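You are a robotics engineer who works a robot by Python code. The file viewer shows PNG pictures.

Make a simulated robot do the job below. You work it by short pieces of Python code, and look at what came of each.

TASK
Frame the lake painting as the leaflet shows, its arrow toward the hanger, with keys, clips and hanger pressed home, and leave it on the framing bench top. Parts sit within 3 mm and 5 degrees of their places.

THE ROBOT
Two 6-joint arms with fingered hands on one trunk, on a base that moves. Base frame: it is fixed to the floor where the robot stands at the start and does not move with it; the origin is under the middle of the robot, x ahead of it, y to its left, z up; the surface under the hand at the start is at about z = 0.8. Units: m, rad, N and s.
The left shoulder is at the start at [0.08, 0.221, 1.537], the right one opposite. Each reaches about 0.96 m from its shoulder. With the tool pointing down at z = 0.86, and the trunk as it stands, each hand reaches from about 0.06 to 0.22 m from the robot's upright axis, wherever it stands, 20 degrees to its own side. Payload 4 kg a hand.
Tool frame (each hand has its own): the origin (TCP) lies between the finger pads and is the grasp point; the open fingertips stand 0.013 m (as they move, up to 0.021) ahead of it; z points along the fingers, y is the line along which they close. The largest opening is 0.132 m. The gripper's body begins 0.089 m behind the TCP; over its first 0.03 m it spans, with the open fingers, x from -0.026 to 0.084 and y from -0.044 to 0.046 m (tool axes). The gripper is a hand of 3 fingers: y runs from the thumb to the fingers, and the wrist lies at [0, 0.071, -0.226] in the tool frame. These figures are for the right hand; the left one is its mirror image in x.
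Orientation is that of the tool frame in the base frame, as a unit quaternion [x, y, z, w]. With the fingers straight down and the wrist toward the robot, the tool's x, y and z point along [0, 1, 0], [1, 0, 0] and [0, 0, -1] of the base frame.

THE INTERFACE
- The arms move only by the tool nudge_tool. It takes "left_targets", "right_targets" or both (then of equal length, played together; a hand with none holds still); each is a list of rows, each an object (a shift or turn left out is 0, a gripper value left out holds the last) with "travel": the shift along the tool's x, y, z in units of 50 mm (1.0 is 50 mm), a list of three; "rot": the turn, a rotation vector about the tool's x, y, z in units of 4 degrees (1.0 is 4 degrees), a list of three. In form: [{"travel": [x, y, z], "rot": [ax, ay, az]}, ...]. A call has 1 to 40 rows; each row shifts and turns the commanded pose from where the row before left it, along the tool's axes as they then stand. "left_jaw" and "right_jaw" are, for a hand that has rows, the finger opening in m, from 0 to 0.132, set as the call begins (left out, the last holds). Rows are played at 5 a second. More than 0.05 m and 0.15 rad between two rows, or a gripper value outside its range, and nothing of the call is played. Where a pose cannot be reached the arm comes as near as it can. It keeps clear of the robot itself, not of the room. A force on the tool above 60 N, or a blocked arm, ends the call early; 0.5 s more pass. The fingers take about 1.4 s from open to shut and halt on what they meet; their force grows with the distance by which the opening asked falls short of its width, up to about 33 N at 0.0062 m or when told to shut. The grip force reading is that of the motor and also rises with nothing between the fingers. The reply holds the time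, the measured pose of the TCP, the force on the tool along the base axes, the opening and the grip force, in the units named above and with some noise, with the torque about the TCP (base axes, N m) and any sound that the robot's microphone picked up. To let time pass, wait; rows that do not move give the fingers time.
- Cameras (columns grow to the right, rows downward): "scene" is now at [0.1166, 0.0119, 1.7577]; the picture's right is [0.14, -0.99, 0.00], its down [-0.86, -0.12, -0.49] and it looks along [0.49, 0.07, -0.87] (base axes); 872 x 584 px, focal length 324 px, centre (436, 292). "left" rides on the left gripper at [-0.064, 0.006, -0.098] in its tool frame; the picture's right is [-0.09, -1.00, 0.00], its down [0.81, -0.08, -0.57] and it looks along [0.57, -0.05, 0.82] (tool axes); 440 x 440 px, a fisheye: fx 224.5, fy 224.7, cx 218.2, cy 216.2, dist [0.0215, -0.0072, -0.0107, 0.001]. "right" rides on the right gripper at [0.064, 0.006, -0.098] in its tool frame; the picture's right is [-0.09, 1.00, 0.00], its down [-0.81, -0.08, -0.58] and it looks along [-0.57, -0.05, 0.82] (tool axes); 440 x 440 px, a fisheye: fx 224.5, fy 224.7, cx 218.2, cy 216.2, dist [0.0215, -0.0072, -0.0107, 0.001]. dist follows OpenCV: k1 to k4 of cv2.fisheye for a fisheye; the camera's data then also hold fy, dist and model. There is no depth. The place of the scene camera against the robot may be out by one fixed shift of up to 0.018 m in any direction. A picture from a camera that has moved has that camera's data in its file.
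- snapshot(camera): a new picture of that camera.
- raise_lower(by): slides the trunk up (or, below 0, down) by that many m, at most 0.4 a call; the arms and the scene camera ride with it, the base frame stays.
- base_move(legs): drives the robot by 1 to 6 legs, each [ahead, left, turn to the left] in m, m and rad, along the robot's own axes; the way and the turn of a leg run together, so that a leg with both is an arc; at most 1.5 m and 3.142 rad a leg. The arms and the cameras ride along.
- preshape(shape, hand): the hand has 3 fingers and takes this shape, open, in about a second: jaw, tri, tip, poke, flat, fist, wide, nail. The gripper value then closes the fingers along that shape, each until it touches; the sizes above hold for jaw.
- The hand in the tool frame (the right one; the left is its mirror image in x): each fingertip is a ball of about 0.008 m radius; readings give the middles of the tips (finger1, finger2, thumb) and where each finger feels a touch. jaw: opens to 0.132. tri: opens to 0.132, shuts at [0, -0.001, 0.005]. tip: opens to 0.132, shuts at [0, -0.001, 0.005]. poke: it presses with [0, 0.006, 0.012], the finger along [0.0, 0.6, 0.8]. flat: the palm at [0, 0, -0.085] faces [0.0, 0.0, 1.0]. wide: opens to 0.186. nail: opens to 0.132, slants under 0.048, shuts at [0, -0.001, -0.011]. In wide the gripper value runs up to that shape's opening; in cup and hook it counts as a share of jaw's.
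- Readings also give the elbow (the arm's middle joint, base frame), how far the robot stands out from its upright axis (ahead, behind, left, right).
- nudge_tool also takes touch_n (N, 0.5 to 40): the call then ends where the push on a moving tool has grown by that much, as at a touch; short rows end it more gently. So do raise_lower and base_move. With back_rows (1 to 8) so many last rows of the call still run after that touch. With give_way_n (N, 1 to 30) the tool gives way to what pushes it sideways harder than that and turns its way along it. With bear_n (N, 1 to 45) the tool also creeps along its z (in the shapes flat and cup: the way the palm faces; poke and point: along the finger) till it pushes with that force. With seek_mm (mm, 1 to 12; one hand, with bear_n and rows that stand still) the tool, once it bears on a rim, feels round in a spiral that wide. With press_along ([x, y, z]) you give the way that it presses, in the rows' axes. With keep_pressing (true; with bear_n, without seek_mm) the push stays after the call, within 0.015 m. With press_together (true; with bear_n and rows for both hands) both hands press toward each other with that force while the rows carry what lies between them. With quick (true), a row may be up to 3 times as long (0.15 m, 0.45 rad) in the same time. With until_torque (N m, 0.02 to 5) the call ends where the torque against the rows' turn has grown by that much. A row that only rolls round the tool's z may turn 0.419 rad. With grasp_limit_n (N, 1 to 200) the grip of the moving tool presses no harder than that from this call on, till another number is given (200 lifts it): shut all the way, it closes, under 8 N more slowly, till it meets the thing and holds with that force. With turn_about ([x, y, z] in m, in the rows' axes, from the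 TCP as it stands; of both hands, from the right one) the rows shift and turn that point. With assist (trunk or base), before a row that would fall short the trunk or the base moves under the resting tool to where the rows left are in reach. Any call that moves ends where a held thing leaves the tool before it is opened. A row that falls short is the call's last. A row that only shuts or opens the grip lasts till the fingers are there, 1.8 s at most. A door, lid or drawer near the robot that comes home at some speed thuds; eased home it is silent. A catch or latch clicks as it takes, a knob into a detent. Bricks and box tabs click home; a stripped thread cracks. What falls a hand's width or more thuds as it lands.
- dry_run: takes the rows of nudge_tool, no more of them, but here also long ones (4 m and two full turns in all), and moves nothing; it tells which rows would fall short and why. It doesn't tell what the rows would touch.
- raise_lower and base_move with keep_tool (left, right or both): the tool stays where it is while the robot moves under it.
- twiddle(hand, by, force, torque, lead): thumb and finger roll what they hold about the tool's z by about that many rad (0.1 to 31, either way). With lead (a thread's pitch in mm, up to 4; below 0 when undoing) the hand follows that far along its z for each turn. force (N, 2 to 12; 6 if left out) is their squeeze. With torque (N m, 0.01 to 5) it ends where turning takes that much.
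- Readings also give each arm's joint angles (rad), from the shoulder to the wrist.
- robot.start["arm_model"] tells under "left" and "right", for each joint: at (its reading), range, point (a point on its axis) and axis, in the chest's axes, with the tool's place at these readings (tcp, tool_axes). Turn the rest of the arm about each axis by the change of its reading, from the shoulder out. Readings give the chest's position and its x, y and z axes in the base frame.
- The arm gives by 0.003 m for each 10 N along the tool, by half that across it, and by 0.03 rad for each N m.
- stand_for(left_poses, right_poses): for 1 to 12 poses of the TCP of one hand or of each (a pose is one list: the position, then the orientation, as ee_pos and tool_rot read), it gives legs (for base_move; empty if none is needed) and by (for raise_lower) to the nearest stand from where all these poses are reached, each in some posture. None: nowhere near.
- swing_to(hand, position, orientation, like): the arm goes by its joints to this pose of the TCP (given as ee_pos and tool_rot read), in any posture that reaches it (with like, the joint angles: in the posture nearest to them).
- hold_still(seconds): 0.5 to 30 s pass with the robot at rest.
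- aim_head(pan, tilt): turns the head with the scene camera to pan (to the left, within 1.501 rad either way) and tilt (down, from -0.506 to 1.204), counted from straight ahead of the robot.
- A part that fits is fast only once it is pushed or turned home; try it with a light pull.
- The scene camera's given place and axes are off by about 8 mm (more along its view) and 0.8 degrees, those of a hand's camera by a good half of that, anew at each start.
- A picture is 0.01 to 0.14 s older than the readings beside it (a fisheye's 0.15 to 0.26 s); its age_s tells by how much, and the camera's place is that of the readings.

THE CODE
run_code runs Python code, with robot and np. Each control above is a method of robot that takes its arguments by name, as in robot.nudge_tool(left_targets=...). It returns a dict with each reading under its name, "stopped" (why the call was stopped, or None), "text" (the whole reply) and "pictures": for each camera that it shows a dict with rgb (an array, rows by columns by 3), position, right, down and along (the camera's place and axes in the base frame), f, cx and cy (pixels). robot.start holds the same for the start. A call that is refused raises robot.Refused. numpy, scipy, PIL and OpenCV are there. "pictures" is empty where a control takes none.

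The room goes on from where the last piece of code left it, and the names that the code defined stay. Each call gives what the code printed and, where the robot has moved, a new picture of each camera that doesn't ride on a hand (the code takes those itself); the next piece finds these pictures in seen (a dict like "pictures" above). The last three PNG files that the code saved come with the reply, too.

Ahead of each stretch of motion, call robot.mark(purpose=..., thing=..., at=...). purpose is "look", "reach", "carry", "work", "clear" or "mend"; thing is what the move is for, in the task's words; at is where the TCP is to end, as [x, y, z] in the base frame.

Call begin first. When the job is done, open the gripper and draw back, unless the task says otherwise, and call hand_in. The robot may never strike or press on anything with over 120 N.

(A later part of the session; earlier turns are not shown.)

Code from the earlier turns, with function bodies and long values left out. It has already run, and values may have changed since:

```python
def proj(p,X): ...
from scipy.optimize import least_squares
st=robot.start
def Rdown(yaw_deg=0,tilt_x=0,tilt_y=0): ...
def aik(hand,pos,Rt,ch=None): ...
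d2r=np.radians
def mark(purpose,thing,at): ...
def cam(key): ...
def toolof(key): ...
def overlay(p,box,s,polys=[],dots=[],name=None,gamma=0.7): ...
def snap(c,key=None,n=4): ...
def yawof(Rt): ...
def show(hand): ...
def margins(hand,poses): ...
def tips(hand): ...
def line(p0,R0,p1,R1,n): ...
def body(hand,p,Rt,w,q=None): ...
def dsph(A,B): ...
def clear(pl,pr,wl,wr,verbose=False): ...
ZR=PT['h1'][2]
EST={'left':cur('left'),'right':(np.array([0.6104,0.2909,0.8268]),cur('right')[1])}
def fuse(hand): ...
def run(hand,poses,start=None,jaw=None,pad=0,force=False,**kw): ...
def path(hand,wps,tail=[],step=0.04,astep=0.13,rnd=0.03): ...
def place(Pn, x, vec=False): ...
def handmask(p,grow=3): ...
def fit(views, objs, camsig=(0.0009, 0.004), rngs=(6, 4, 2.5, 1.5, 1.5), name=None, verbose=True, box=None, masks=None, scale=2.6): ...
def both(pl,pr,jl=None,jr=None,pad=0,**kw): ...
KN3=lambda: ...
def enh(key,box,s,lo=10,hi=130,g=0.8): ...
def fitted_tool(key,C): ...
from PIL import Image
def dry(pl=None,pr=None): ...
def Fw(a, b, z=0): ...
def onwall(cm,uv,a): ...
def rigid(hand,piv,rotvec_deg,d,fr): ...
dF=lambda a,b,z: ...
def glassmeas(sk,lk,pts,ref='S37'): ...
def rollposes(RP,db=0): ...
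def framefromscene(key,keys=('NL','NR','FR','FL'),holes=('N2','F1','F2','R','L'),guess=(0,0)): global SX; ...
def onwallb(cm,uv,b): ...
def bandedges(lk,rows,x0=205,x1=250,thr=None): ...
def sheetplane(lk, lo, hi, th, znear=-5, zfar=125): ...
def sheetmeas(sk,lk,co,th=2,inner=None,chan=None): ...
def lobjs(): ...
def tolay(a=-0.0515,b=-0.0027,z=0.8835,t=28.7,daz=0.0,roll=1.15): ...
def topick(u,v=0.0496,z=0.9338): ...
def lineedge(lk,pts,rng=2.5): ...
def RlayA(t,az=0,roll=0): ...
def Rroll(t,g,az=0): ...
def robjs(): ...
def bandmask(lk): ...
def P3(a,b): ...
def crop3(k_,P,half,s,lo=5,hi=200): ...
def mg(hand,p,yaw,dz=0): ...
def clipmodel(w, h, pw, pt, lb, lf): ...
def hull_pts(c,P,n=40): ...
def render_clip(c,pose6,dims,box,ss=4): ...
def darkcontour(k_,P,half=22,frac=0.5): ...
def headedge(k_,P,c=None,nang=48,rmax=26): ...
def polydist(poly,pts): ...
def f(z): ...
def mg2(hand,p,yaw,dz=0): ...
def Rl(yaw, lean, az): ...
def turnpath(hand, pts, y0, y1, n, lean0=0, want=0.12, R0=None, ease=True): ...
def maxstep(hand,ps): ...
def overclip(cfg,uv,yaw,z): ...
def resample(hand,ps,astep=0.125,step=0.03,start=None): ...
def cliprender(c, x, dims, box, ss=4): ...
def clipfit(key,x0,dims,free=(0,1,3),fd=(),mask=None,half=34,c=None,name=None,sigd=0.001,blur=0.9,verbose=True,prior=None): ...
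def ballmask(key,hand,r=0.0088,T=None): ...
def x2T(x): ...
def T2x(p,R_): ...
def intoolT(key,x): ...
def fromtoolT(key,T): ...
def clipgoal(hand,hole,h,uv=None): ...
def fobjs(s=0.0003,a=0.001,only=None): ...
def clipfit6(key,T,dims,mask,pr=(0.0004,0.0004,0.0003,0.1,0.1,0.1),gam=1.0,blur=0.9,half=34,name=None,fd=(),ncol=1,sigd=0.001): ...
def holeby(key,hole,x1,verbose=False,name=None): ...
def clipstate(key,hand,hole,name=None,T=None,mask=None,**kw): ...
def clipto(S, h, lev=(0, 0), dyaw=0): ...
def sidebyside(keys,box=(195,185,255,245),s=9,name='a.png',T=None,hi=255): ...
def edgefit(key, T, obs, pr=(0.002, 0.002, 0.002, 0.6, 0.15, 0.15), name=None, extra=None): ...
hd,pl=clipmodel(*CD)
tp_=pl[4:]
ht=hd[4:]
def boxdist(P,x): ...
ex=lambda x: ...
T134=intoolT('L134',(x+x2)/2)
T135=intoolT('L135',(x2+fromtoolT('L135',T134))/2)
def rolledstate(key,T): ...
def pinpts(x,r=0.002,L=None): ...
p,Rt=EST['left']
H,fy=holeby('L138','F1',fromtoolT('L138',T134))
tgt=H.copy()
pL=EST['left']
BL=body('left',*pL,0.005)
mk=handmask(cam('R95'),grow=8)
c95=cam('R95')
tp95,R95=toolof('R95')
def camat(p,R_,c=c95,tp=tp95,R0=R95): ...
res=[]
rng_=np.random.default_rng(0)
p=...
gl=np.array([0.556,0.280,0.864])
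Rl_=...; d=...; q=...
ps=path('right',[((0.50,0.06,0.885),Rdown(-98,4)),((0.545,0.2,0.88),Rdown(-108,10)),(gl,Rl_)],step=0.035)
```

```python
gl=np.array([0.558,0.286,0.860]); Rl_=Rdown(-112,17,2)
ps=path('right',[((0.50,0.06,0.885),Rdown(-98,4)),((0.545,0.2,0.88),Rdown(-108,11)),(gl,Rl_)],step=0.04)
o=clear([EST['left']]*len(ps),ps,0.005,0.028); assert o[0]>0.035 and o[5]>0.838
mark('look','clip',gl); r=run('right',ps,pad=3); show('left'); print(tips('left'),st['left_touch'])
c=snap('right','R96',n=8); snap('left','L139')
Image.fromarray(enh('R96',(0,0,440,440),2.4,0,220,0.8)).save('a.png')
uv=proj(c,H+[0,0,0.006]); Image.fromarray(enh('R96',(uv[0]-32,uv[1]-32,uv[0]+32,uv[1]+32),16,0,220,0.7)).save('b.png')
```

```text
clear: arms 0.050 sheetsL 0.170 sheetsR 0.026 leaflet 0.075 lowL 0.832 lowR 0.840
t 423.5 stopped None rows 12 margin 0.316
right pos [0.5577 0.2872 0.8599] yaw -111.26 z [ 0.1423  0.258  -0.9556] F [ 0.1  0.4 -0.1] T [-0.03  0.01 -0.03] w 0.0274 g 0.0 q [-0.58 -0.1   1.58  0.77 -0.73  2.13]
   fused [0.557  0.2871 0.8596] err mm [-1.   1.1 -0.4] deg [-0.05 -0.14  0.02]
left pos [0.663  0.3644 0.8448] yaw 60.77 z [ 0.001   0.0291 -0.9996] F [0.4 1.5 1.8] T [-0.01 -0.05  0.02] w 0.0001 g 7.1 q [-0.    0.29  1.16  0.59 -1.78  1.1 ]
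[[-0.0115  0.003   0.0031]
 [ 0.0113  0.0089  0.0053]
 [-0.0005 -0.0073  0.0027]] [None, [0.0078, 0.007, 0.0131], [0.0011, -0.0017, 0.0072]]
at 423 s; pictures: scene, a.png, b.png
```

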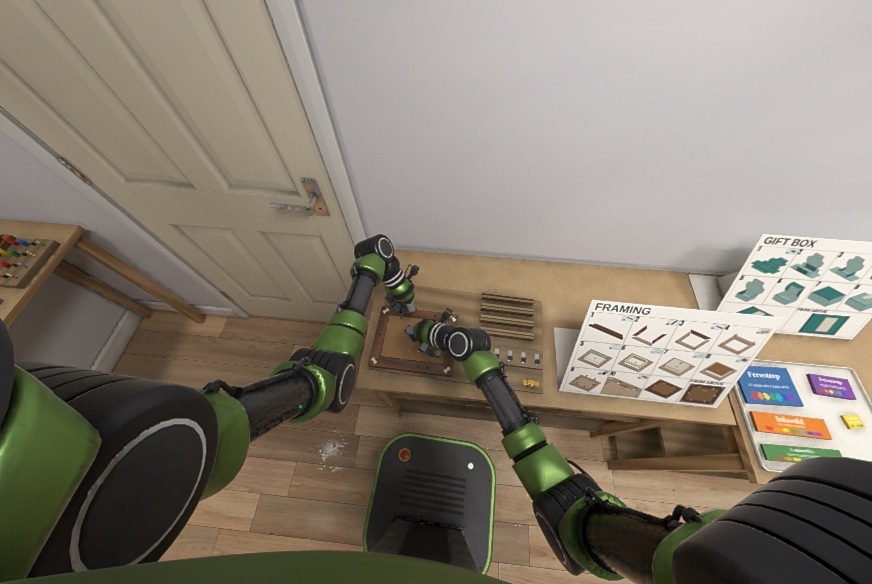

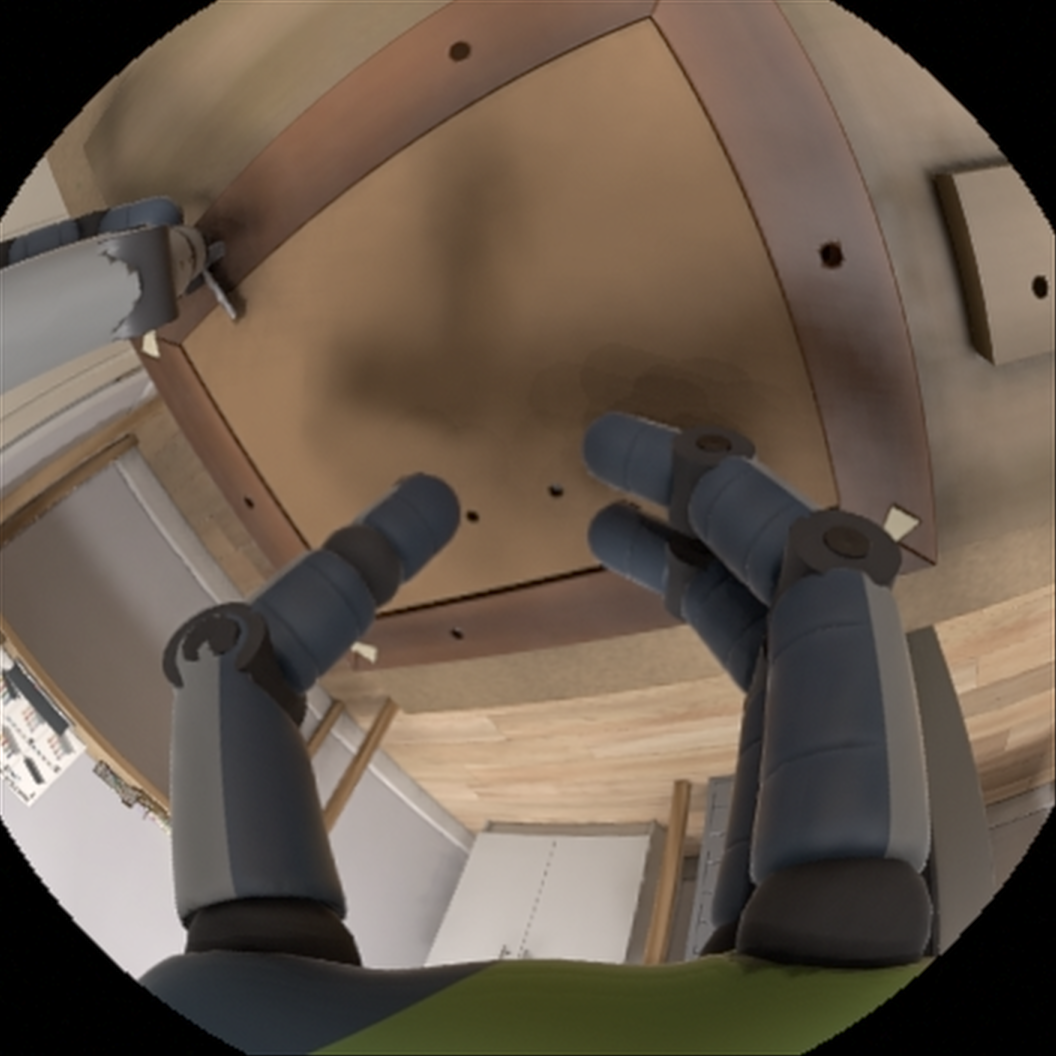

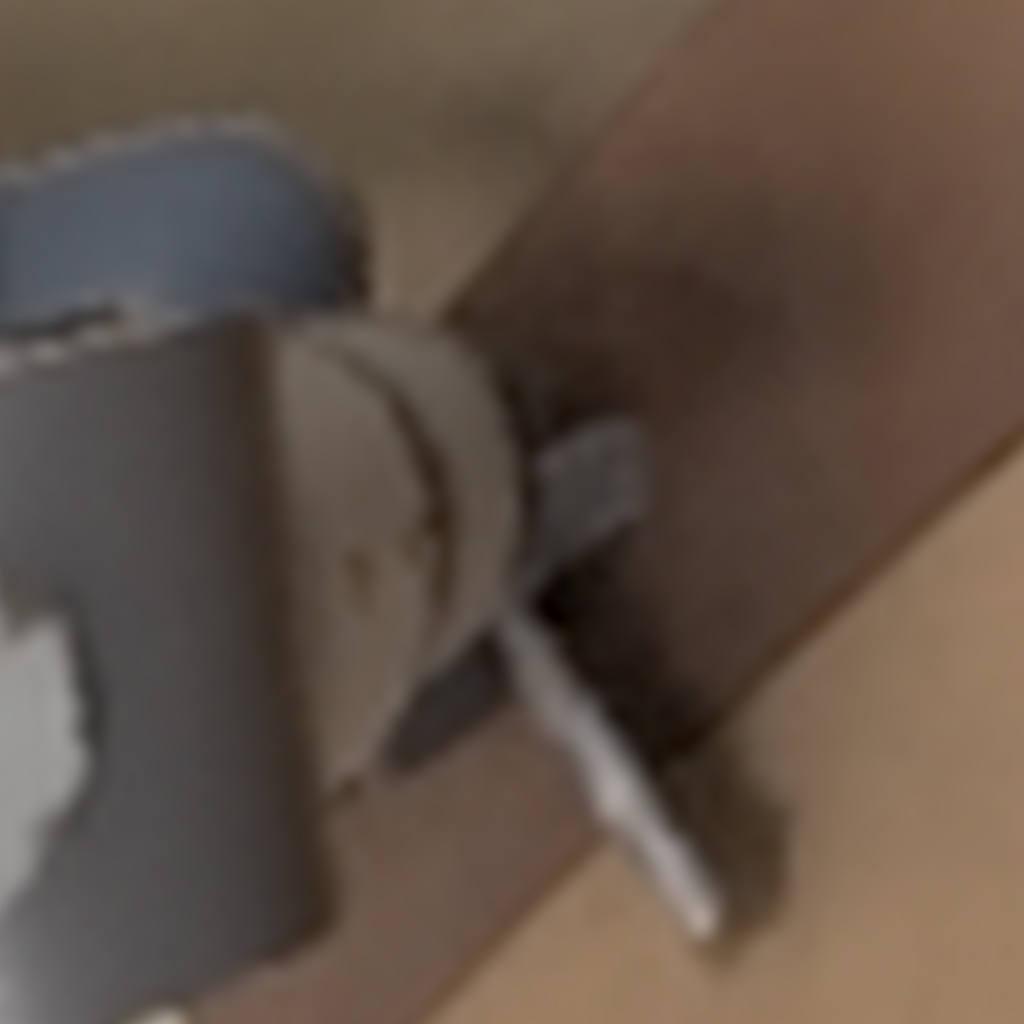

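```python
Y,X=np.mgrid[:440,:440]
mR=handmask(cam('R96'))|((X<104)&(Y>78)&(Y<165))
X_,C_,E_=fit(['R96'],fobjs(),camsig=(0.003,0.004),masks={'R96':mR},name='b.png'); cR=C_['R96']
X2,C2,E2=fit(['L139'],fobjs(),camsig=(0.003,0.004),verbose=True); cL=C2['L139']
tpf,Rtf=fitted_tool('L139',C2); xx=T2x(tpf+Rtf@T135[0],Rtf@T135[1]); print(xx[:3],np.degrees(xx[3:]))
HW=Fw(0.080,0.0480,ZR); circ=np.array([HW+0.0023*np.array([np.cos(a),np.sin(a),0]) for a in np.arange(16)*np.pi/8])
uv=proj(cR,HW+[-0.006,0,0.004]); box=(uv[0]-26,uv[1]-26,uv[0]+26,uv[1]+26)
a=overlay(cR,box,16,polys=[proj(cR,circ),hull_pts(cR,pinpts(xx)),proj(cR,place(pl[4:],xx)),hull_pts(cR,place(hd,xx))],gamma=0.55); b=overlay(cR,box,16,gamma=0.55)
Image.fromarray(np.hstack([a,b])).save('a.png'); print(box)
```

```text
cam R96 d mm [-0.44  3.23 -1.27] deg [0.07 0.01 0.26]
  R1 [0.5814 0.2102 0.8238] yaw -88.91  n 80 mad 0.41
  R2 [0.499  0.3136 0.8238] yaw 181.09  n 88 mad 0.14
  R3 [0.5769 0.42   0.8238] yaw 91.10  n 45 mad 0.12
  R4 [0.6591 0.3165 0.8238] yaw 1.09  n 41 mad 0.07
 cam L139 d mm [-1.73  3.26 -1.63] deg [-0.28 -0.    0.35]
  R1 [0.5812 0.2103 0.8238] yaw -88.91  n 45 mad 0.09
  R2 [0.4991 0.3136 0.8238] yaw 181.09  n 58 mad 0.10
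  R3 [0.577  0.4201 0.8238] yaw 91.04  n 75 mad 0.22
  R4 [0.6591 0.3163 0.8238] yaw 1.17  n 76 mad 0.12
[0.657  0.3682 0.8297] [-176.0035   38.1312   -1.4359]
(np.float64(64.32170089336931), np.float64(84.47167090934886), np.float64(116.32170089336931), np.float64(136.47167090934886))
at 423 s; pictures: b.png, a.png
```

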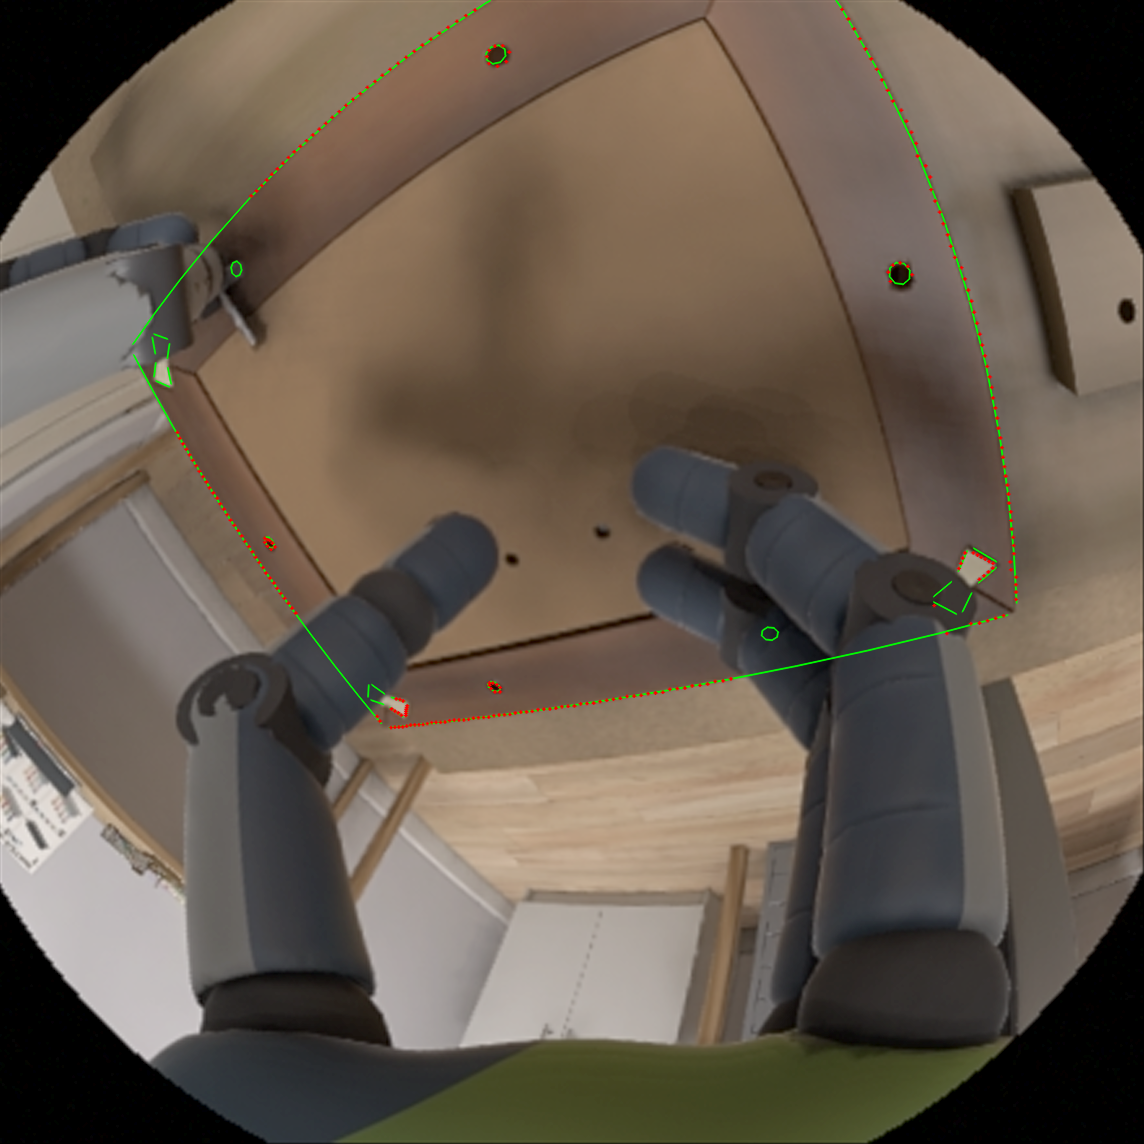

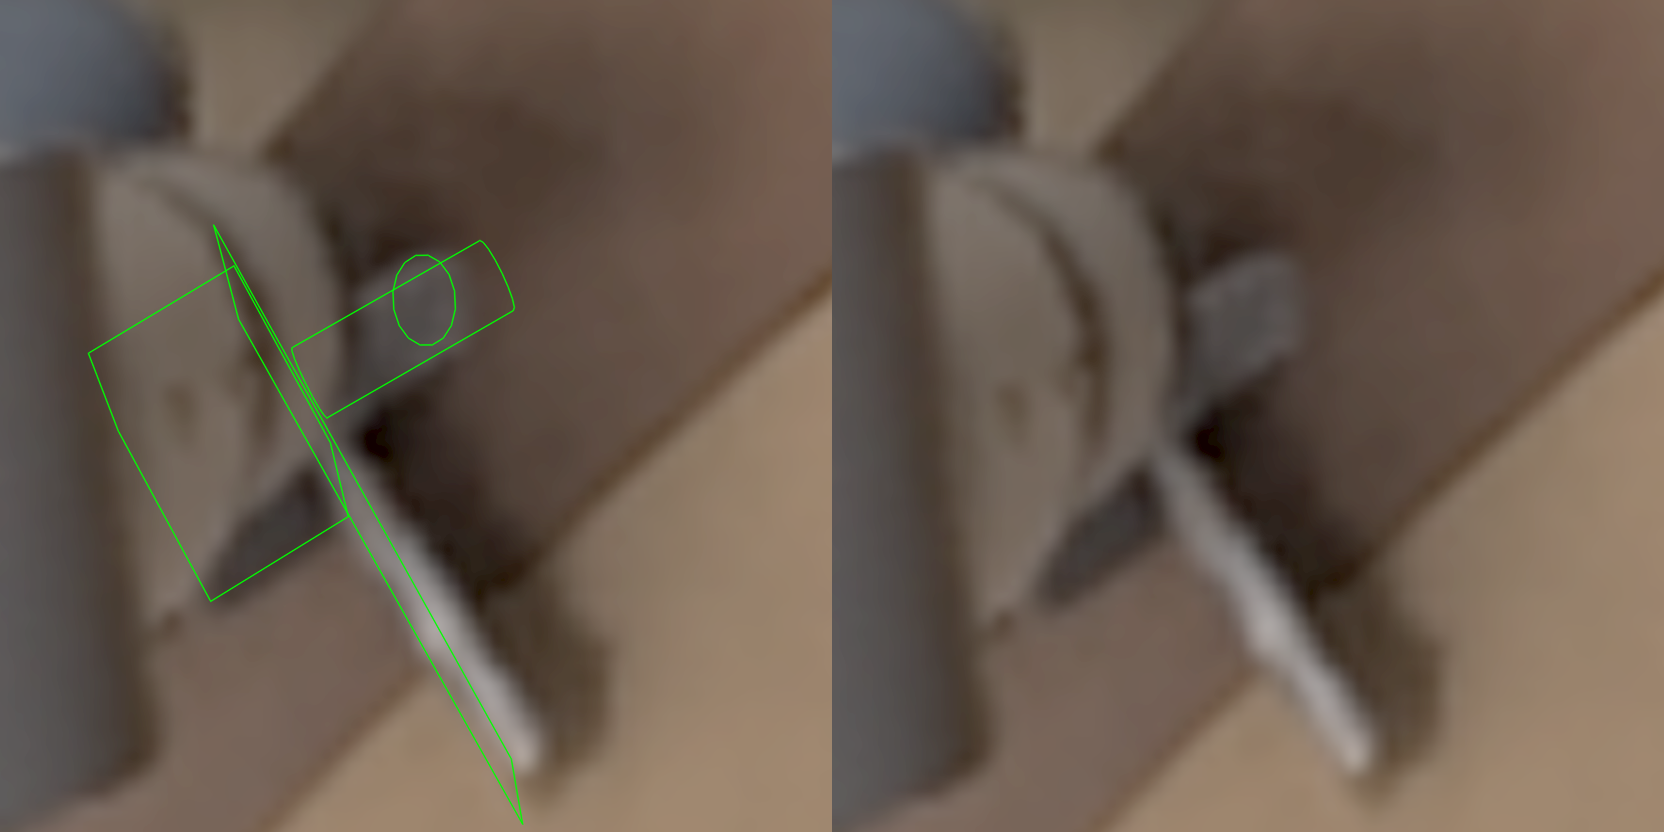

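```python
PINL=0.009
EST['left']=fuse('left'); p,Rt=EST['left']; pc,Rc=T135
o=p+Rt@pc; ax=-(Rt@Rc)[:,2]; piv=o+ax*0.0084; print(p,o,ax,piv)
rv=np.cross(ax,[0,0,-1.]); ang=np.degrees(np.arcsin(np.linalg.norm(rv))); rv=rv/np.linalg.norm(rv); print(ang,rv)
full=rigid('left',piv,rv*ang,np.array([0.0004,0.002,-0.0005]),np.arange(1,9)/8); full.append((full[-1][0]-[0,0,0.007],full[-1][1]))
print(margins('left',full),yawof(full[-1][1]),full[-1][1][:,2],np.degrees(T2x(o,full[-1][1]@Rc)[3:]))
clear(full,[EST['right']]*len(full),0.002,0.028,verbose=True)
B=body('left',*full[-1],0.002); print(B[np.argsort(B[:,2]-B[:,3])[:6]].round(4))
```

```text
[0.6633 0.3653 0.8452] [0.6585 0.3649 0.831 ] [ 0.0189 -0.6138 -0.7893] [0.6587 0.3597 0.8244]
37.88431315079247 [0.9995 0.0307 0.    ]
(0.177, 0.08) 53.85172026619047 [-0.0172  0.6367 -0.7709] [-175.8839    0.        0.    ]
[0.663 0.364 0.846] [0.557 0.287 0.86 ] [0.048 0.161 0.07  0.215 0.832 0.84 ]
[0.663 0.362 0.846] [0.557 0.287 0.86 ] [0.046 0.152 0.07  0.215 0.831 0.84 ]
[0.664 0.361 0.846] [0.557 0.287 0.86 ] [0.044 0.142 0.07  0.215 0.831 0.84 ]
[0.664 0.359 0.846] [0.557 0.287 0.86 ] [0.043 0.133 0.07  0.215 0.83  0.84 ]
[0.664 0.358 0.845] [0.557 0.287 0.86 ] [0.037 0.125 0.07  0.215 0.83  0.84 ]
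[0.664 0.356 0.845] [0.557 0.287 0.86 ] [0.03  0.113 0.07  0.215 0.829 0.84 ]
[0.664 0.355 0.844] [0.557 0.287 0.86 ] [0.023 0.099 0.07  0.215 0.828 0.84 ]
[0.664 0.353 0.844] [0.557 0.287 0.86 ] [0.016 0.086 0.07  0.215 0.827 0.84 ]
[0.664 0.353 0.837] [0.557 0.287 0.86 ] [0.016 0.084 0.07  0.215 0.82  0.84 ]
clear: arms 0.016 sheetsL 0.084 sheetsR 0.070 leaflet 0.215 lowL 0.820 lowR 0.840
[[0.6596 0.3505 0.828  0.008 ]
 [0.6494 0.3247 0.8302 0.009 ]
 [0.6789 0.3582 0.8339 0.008 ]
 [0.658  0.3671 0.8417 0.008 ]
 [0.6414 0.2926 0.8454 0.011 ]
 [0.6897 0.3611 0.8594 0.009 ]]
at 423 s; pictures: none, as the robot has not moved
```

```python
FULL=rigid('left',piv,rv*ang,np.array([0.0003,0.002,-0.0005]),[(f,f) for f in np.arange(1,9)/8]); FULL=[(a+np.array([0,0.0006*min(1,(i+1)/3)*(1-(i+1)/8)*2,0]),b) for i,(a,b) in enumerate(FULL)]
mark('mend','clip',FULL[3][0]); r=run('left',FULL[:4],pad=3)
def twoview(kl,kr,T,name='a.png'):
    snap('left',kl); snap('right',kr,n=6); Y,X=np.mgrid[:440,:440]
    X_,C_,E_=fit([kr],fobjs(),camsig=(0.003,0.004),masks={kr:handmask(cam(kr))|((X<130)&(Y>20)&(Y<165))},verbose=False); cR=C_[kr]
    X2,C2,E2=fit([kl],fobjs(),camsig=(0.003,0.006),verbose=False)
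    print('cam d L',((C2[kl]['position']-cam(kl)['position'])*1e3).round(1),'R',((cR['position']-cam(kr)['position'])*1e3).round(1))
    tpf,Rtf=fitted_tool(kl,C2); xx=T2x(tpf+Rtf@T[0],Rtf@T[1]); print('origin-hole',((xx[:3]-HW)*1e3).round(1),np.degrees(xx[3:]).round(1),'tip',((place(np.array([[0,0,-0.0085]]),xx)[0]-HW)*1e3).round(1))
    uv=proj(cR,HW+[-0.006,0,0.004]); box=(uv[0]-26,uv[1]-26,uv[0]+26,uv[1]+26)
    a=overlay(cR,box,14,polys=[proj(cR,circ),hull_pts(cR,pinpts(xx,0.0025,0.0085)),proj(cR,place(pl[4:],xx)),hull_pts(cR,place(hd,xx))],gamma=0.55); b=overlay(cR,box,14,gamma=0.55)
    Image.fromarray(np.hstack([a,b])).save(name); return xx
xx=twoview('L140','R97',T135); print(tips('left'))
sidebyside(['L139','L140'],box=(190,170,255,245),T=T135,s=9,name='b.png')
```

```text
t 424.9 stopped None rows 7 margin 0.244
  | left_touch: [-, [0.0075, 0.0065, 0.0136], [0.0022, -0.0031, 0.0079]]
left pos [0.6631 0.3597 0.8445] yaw 59.12 z [-0.0069  0.3497 -0.9368] F [ 0.3 -1.   0.1] T [-0.03 -0.03 -0.03] w 0.0 g 7.0 q [-0.17  0.31  1.14  0.32 -1.73  1.31]
   fused [0.6636 0.3598 0.8446] err mm [-0.  -0.1 -1. ] deg [-0.15 -0.05  0.03]
cam d L [-0.8  2.9  1. ] R [ 0.6  2.  -1.6]
origin-hole [0.5 1.8 8.1] [-175.8   19.2   -0.6] tip [ 0.6 -1.   0. ]
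[[-0.0128  0.0028  0.0039]
 [ 0.0116  0.0073  0.0048]
 [-0.0001 -0.0077  0.003 ]]
at 425 s; pictures: scene, a.png, b.png
```

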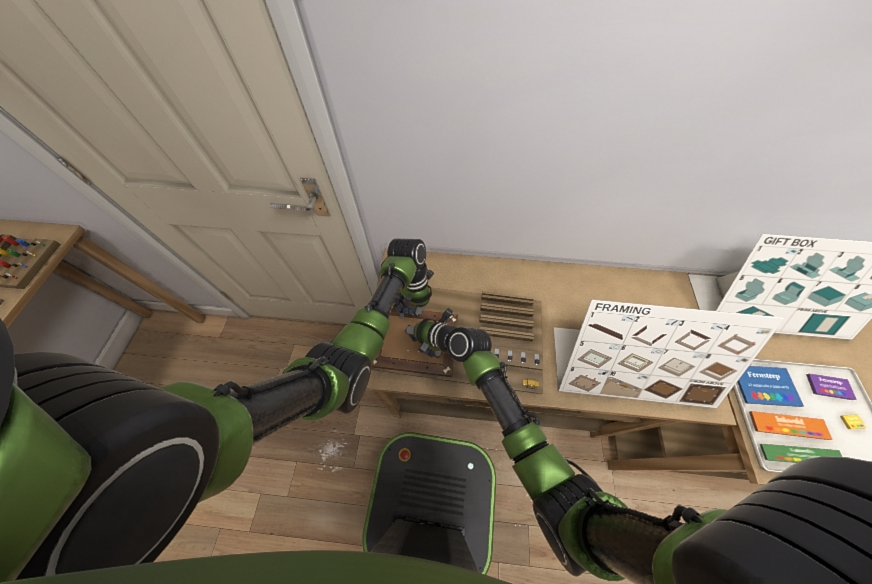

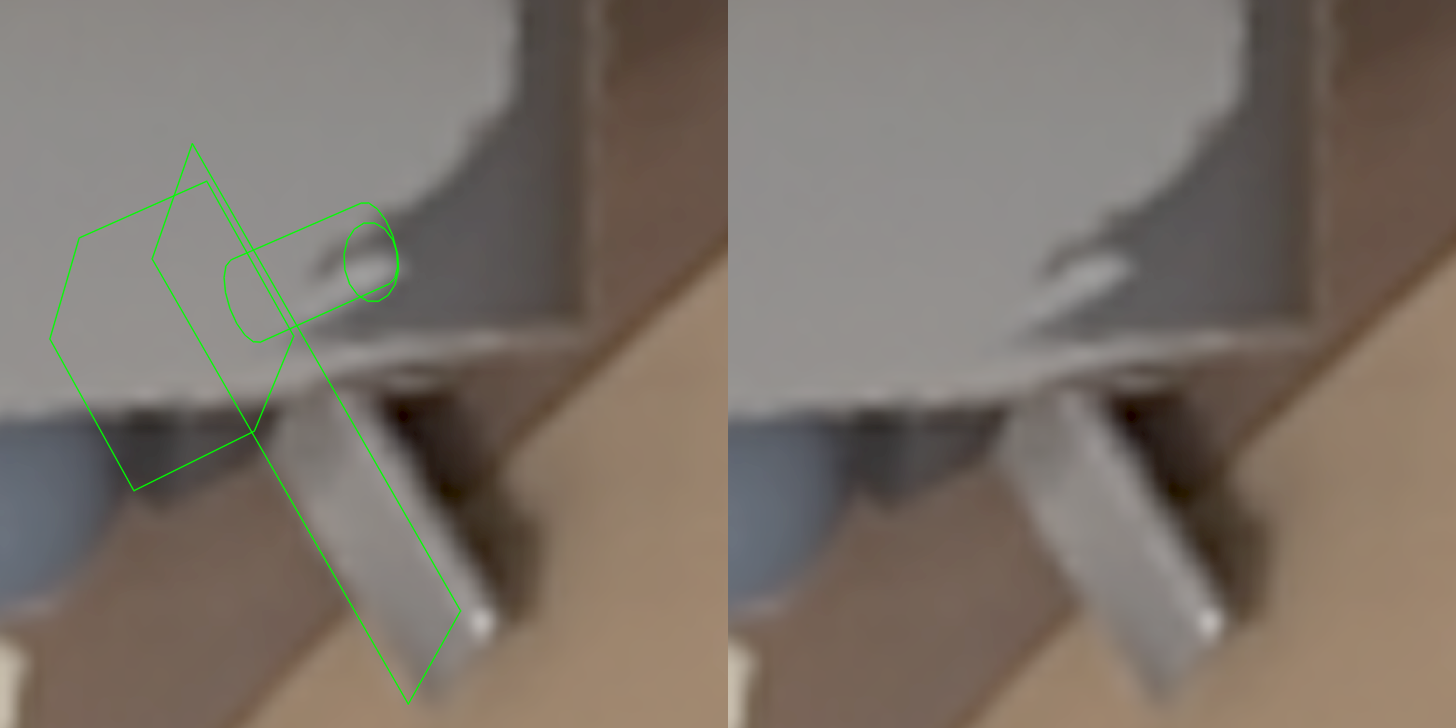

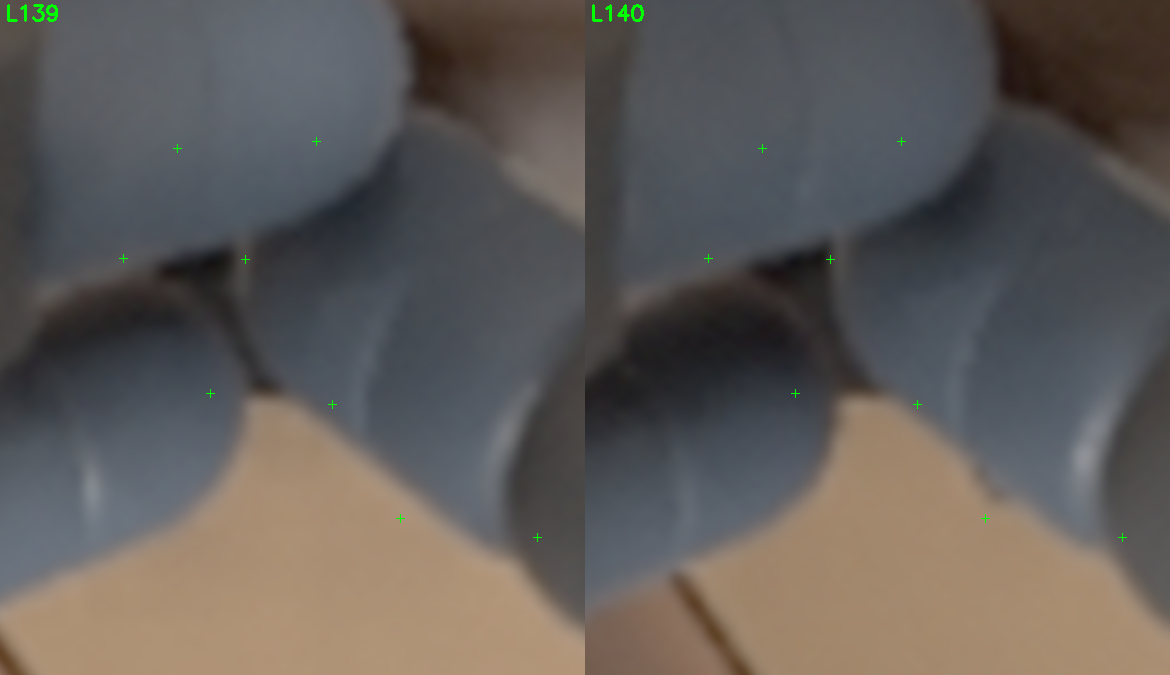

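```python
p,Rt=EST['left']; print(p,FULL[3][0])
base=FULL[3][0]; p0=0.5*(p+base)
pl_=[(a-base+p+np.array([0,-0.0002*(i+1)/4,-0.0004*(i+1)]),b) for i,(a,b) in enumerate(FULL[4:])]
pr,Rr=EST['right']; pr_=line(pr,Rr,pr+[-0.009,-0.009,0.002],Rr,4)
clear(pl_,pr_,0.002,0.028)
mark('mend','clip',pl_[-1][0]); r=both(pl_,pr_,pad=3); print(st['left_touch'],tips('left'))
xx=twoview('L141','R98',T135)
sidebyside(['L140','L141'],box=(190,170,255,245),T=T135,s=9,name='b.png')
```

```text
[0.6637 0.3599 0.8456] [0.6637 0.3599 0.8457]
clear: arms 0.028 sheetsL 0.085 sheetsR 0.064 leaflet 0.210 lowL 0.825 lowR 0.841
t 426.4 stopped None
  | left_touch: [-, [0.0075, 0.0066, 0.0138], [0.0014, -0.0029, 0.0074]]
left pos [0.6639 0.3534 0.8414] yaw 54.07 z [-0.0188  0.6366 -0.7709] F [-0.6 -0.2  0. ] T [-0.01  0.    0.01] w 0.0 g 6.4 q [-0.33  0.42  0.91  0.06 -1.66  1.51]
   fused [0.6643 0.3525 0.8413] err mm [ 0.2 -0.7 -0.8] deg [-0.01 -0.11  0.23]
right pos [0.5503 0.2775 0.8623] yaw -111.40 z [ 0.1411  0.2602 -0.9552] F [-0.6  0.5  0.1] T [-0.01 -0.03  0.01] w 0.0274 g 0.1 q [-0.57 -0.13  1.62  0.77 -0.74  2.12]
   fused [0.55   0.2776 0.8614] err mm [ 1.7 -0.2 -0.3] deg [ 0.1   0.02 -0.02]
[None, [0.0075, 0.0066, 0.0138], [0.0014, -0.0029, 0.0074]] [[-0.0128  0.0028  0.0039]
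 [ 0.0116  0.0073  0.0048]
 [ 0.     -0.0084  0.0041]]
cam d L [-1.5  2.9  0.8] R [-0.1  0.  -0.7]
origin-hole [ 0.2 -1.6  6.7] [-175.7   -0.1    0.3] tip [ 0.2 -1.6 -1.8]
at 426 s; pictures: scene, a.png, b.png
```

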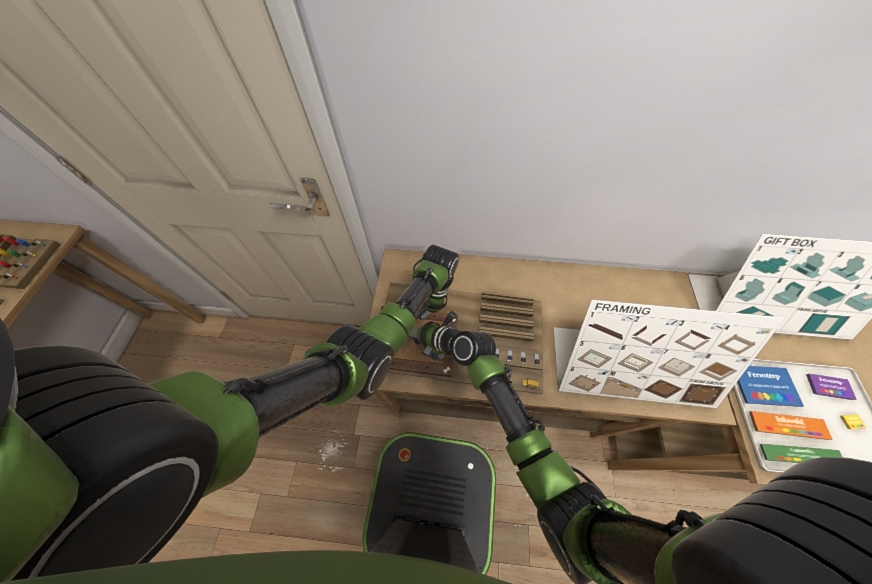

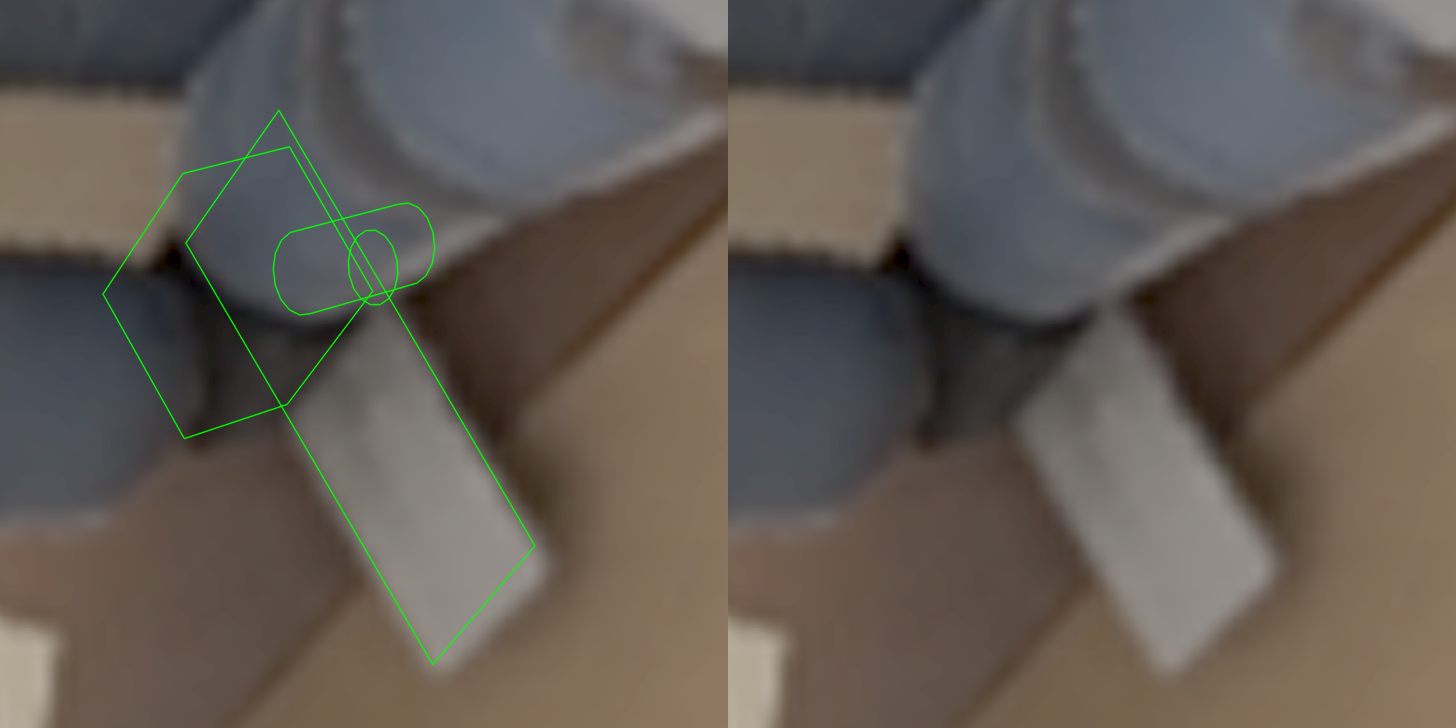

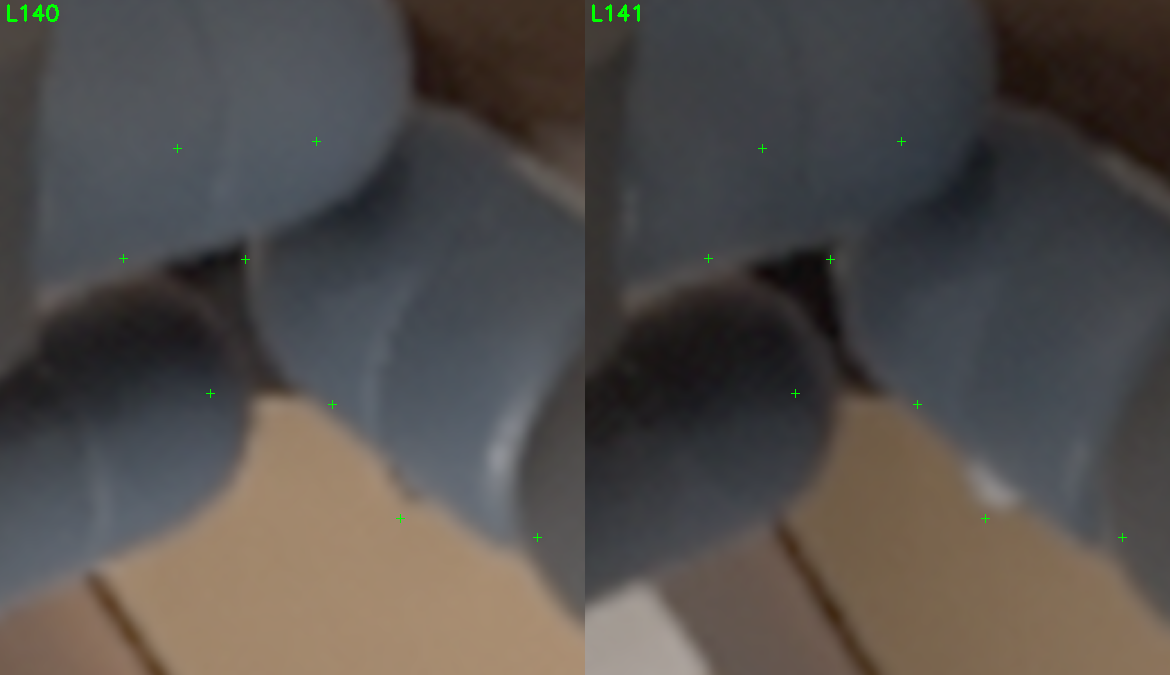

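```python
def framecam(k,mask=None,sig=(0.003,0.006)):
    X_,C_,E_=fit([k],fobjs(),camsig=sig,masks=None if mask is None else {k:mask},verbose=False); return C_[k]
def multifit(obs,x0,pr=(0.003,0.003,0.003,0.2,0.2,0.2)):
    def f(z):
        x=x0+z; r=[]
        for c,a,b,uv in obs:
            A,B=proj(c,place(np.array([a,b],float),x))
            if np.allclose(a,b): r+=list(A-uv)
            else: t=(B-A)/np.linalg.norm(B-A); r.append(t[0]*(uv[1]-A[1])-t[1]*(uv[0]-A[0]))
        return np.r_[np.array(r)/0.4,z/np.array(pr)]
    sol=least_squares(f,np.zeros(6),x_scale=[1e-3]*3+[0.05]*3); sd=np.sqrt(np.diag(np.linalg.inv(sol.jac.T@sol.jac))); x=x0+sol.x
    print('res',sol.fun.round(1),'sd',(sd[:3]*1e3).round(2),np.degrees(sd[3:]).round(1)); return x
Y,X=np.mgrid[:440,:440]; cR=framecam('R98',handmask(cam('R98'))|((X<130)&(Y>20)&(Y<165))); cL=framecam('L141')
uv=proj(cR,HW+[-0.006,0,0.004]); b0=uv-26; R_=lambda a,b:b0+np.array([a-728,b])/14; L_=lambda a,b:np.array([190+(a-585)/9,170+b/9])
pb=pl[:4]; hb=hd[:4]
obs=[(cR,tp_[1],tp_[1],R_(1165,676)),(cR,(tp_[0]+pb[0])/2,(tp_[0]+pb[0])/2,R_(1280,565)),(cR,tp_[1],tp_[2],R_(1040,480)),(cR,pb[0],pb[3],R_(1160,360)),(cR,hb[0],hb[1],R_(1050,370)),(cR,ht[1],ht[1],R_(925,448)),
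     (cL,tp_[1],tp_[1],L_(990,503)),(cL,ht[0],ht[1],L_(850,393))]
x=multifit(obs,xx); print(((x[:3]-HW)*1e3).round(1),np.degrees(x[3:]).round(1))
```

```text
res [ 0.8 -0.2 -0.2 -1.2 -1.7 -0.9  0.9 -0.9  1.1 -1.9  0.3  0.5 -0.2  0.4 -0.2 -0.1 -0.   0.2] sd [0.15 0.43 0.26] [1.  1.9 0.9]
[-0.3 -0.5  6. ] [-176.6   -0.2    2. ]
at 426 s; pictures: none, as the robot has not moved
```

```python
p,Rt=EST['left']; o=p+Rt@T135[0]
ps=rigid('left',o,(0,0,-2.0),np.array([0.0001,0.0003,-0.003]),np.arange(1,5)/4)
mark('mend','clip',ps[-1][0]); r=run('left',ps,pad=3,touch_n=3.5); print(tips('left'))
xx=twoview('L142','R99',T135)
p,Rt=fuse('left'); print([ (p+Rt@t).round(4) for t in tips('left')])
```

```text
t 428.0 stopped None rows 7 margin 0.195
  | left_touch: [-, [0.0079, 0.0065, 0.0131], [-0.0013, -0.0031, 0.0104]]
left pos [0.6638 0.3521 0.8394] yaw 52.17 z [-0.0025  0.6368 -0.771 ] F [-1.2 -0.4  1.9] T [-0.01  0.    0.02] w 0.0 g 6.9 q [-0.33  0.42  0.9   0.05 -1.66  1.48]
   fused [0.664  0.3527 0.8388] err mm [ 0.  -0.2  0.3] deg [-0.01  0.26  0.12]
[[-0.0115  0.0036  0.0038]
 [ 0.0122  0.0095  0.0059]
 [-0.0001 -0.0061  0.0029]]
cam d L [-1.3  1.5  1.3] R [-0.4  0.6 -0.8]
origin-hole [ 0.1 -1.4  4.2] [-177.5   -0.     0.2] tip [ 0.2 -1.4 -4.3]
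[array([0.6757, 0.3529, 0.8341]), array([0.6584, 0.3676, 0.8435]), array([0.6609, 0.3505, 0.8332])]
at 428 s; pictures: scene, a.png
```

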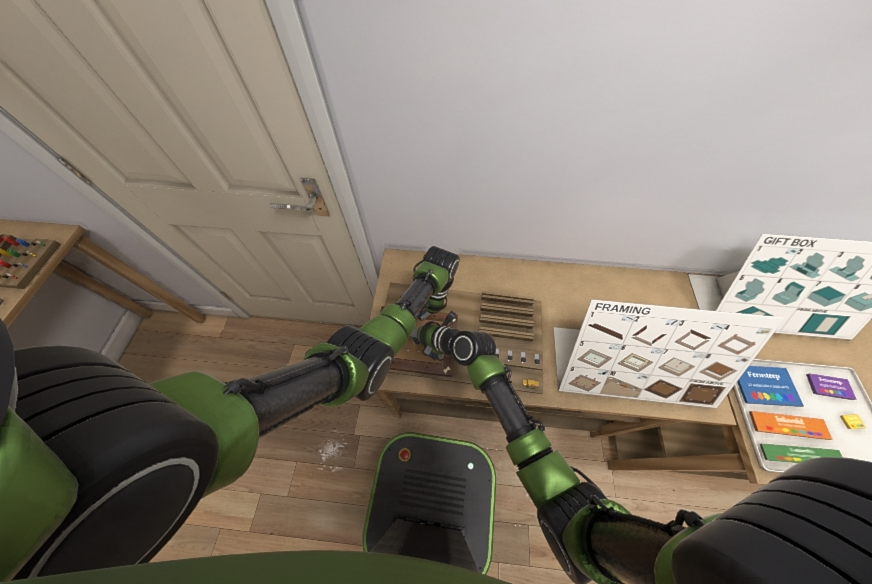

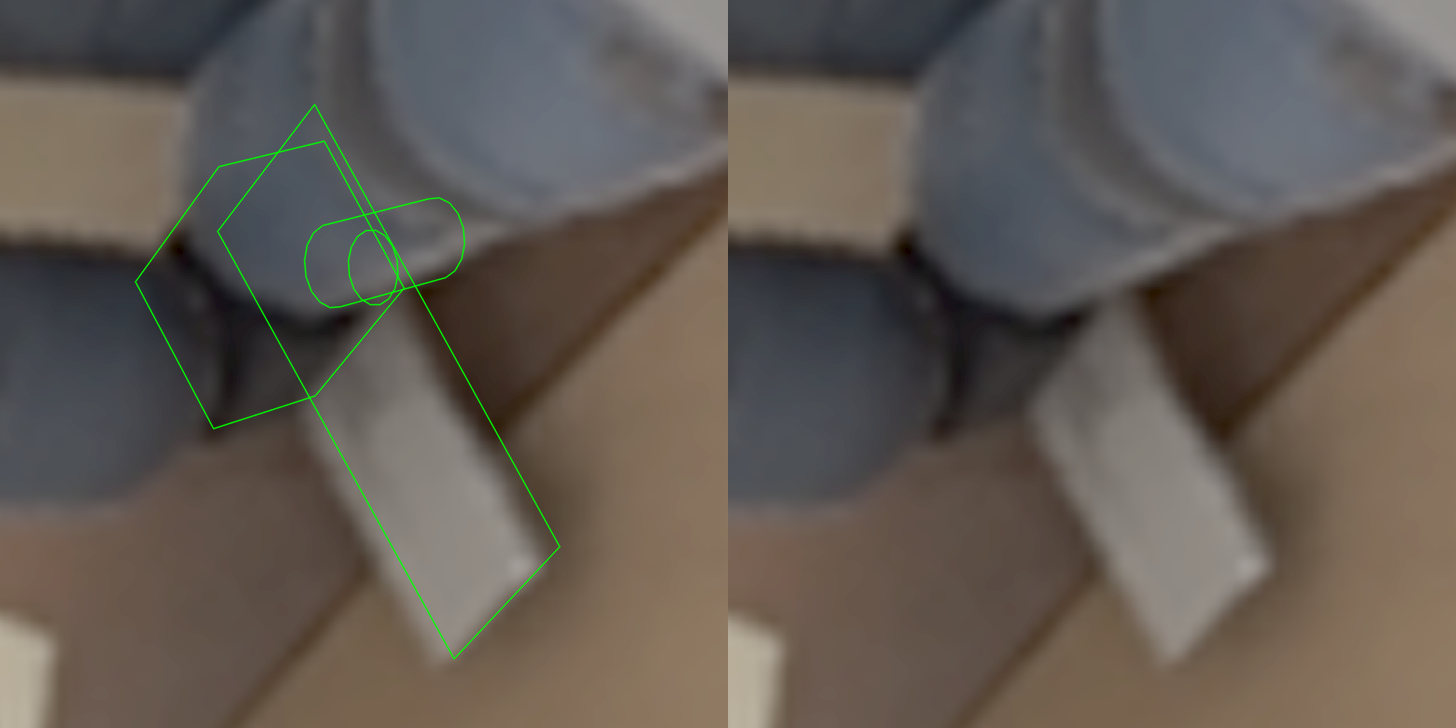

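```python
cR=framecam('R99',handmask(cam('R99'))|((X<130)&(Y>20)&(Y<165))); cL=framecam('L142')
uv=proj(cR,HW+[-0.006,0,0.004]); b0=uv-26
obs=[(cR,tp_[1],tp_[1],R_(1168,666)),(cR,(tp_[0]+pb[0])/2,(tp_[0]+pb[0])/2,R_(1273,567)),(cR,tp_[1],tp_[2],R_(1060,480)),(cR,pb[0],pb[3],R_(1165,360)),(cR,hb[0],hb[1],R_(1060,362)),(cR,ht[1],ht[1],R_(940,438))]
x=multifit(obs,np.r_[HW+[0,0,0.005],d2r(-178),0,0],pr=(0.0006,0.0006,0.003,0.2,0.2,0.2)); print(((x[:3]-HW)*1e3).round(1),np.degrees(x[3:]).round(1))
sidebyside(['L141','L142'],box=(190,170,255,245),T=T135,s=9,name='b.png')
```

```text
res [-0.2  0.2  0.   0.1 -1.1 -1.   0.8 -2.1  0.6  0.7 -0.  -0.3 -0.2  0.3  0.1] sd [0.29 0.55 0.58] [1.8 2.  2. ]
[ 0.4 -0.   4.1] [-180.6    3.     1.7]
at 428 s; pictures: b.png
```

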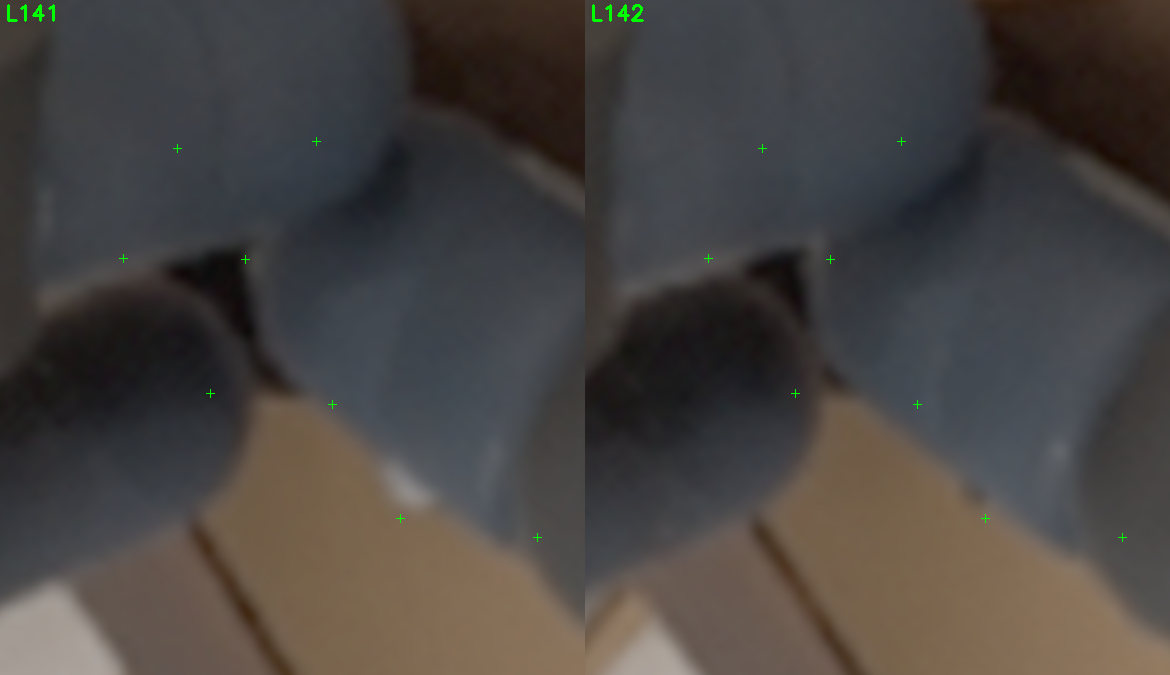

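```python
p,Rt=EST['left']
ps=[(p+[0,0.0012,0.004],Rt),(p+[0,0.001,0.009],Rt),(p+[0,0,0.015],Rt)]
mark('clear','clip',ps[-1][0]); r=run('left',ps,jaw=0.005,pad=2); print(tips('left'))
snap('left','L143'); snap('right','R100',n=6)
cR=framecam('R100',handmask(cam('R100'))|((X<130)&(Y>20)&(Y<165))); print(((cR['position']-cam('R100')['position'])*1e3).round(1))
uv=proj(cR,HW+[-0.006,0,0.004]); box=(uv[0]-26,uv[1]-26,uv[0]+26,uv[1]+26); xx=np.r_[HW+[0,0,0.004],d2r(181.1),0,0]
a=overlay(cR,box,14,polys=[proj(cR,circ),proj(cR,place(pl[4:],xx)),hull_pts(cR,place(hd,xx))],gamma=0.55); b=overlay(cR,box,14,gamma=0.55)
Image.fromarray(np.hstack([a,b])).save('a.png'); Image.fromarray(enh('L143',(150,120,310,270),7,0,220,0.7)).save('b.png')
```

```text
t 429.1 stopped None rows 5 margin 0.203
left pos [0.6634 0.3525 0.8541] yaw 52.08 z [-0.0001  0.6362 -0.7715] F [-0.6  0.1  0. ] T [-0.03 -0.01  0.02] w 0.0041 g 0.0 q [-0.33  0.39  0.98  0.05 -1.72  1.48]
   fused [0.6635 0.3525 0.8542] err mm [-0.5 -0.3  0.6] deg [-0.04 -0.09 -0.08]
[[-0.0123  0.0089  0.0045]
 [ 0.0111  0.0111  0.0062]
 [ 0.0004 -0.0113  0.0041]]
[-0.7  0.4 -0.9]
at 429 s; pictures: scene, a.png, b.png
```

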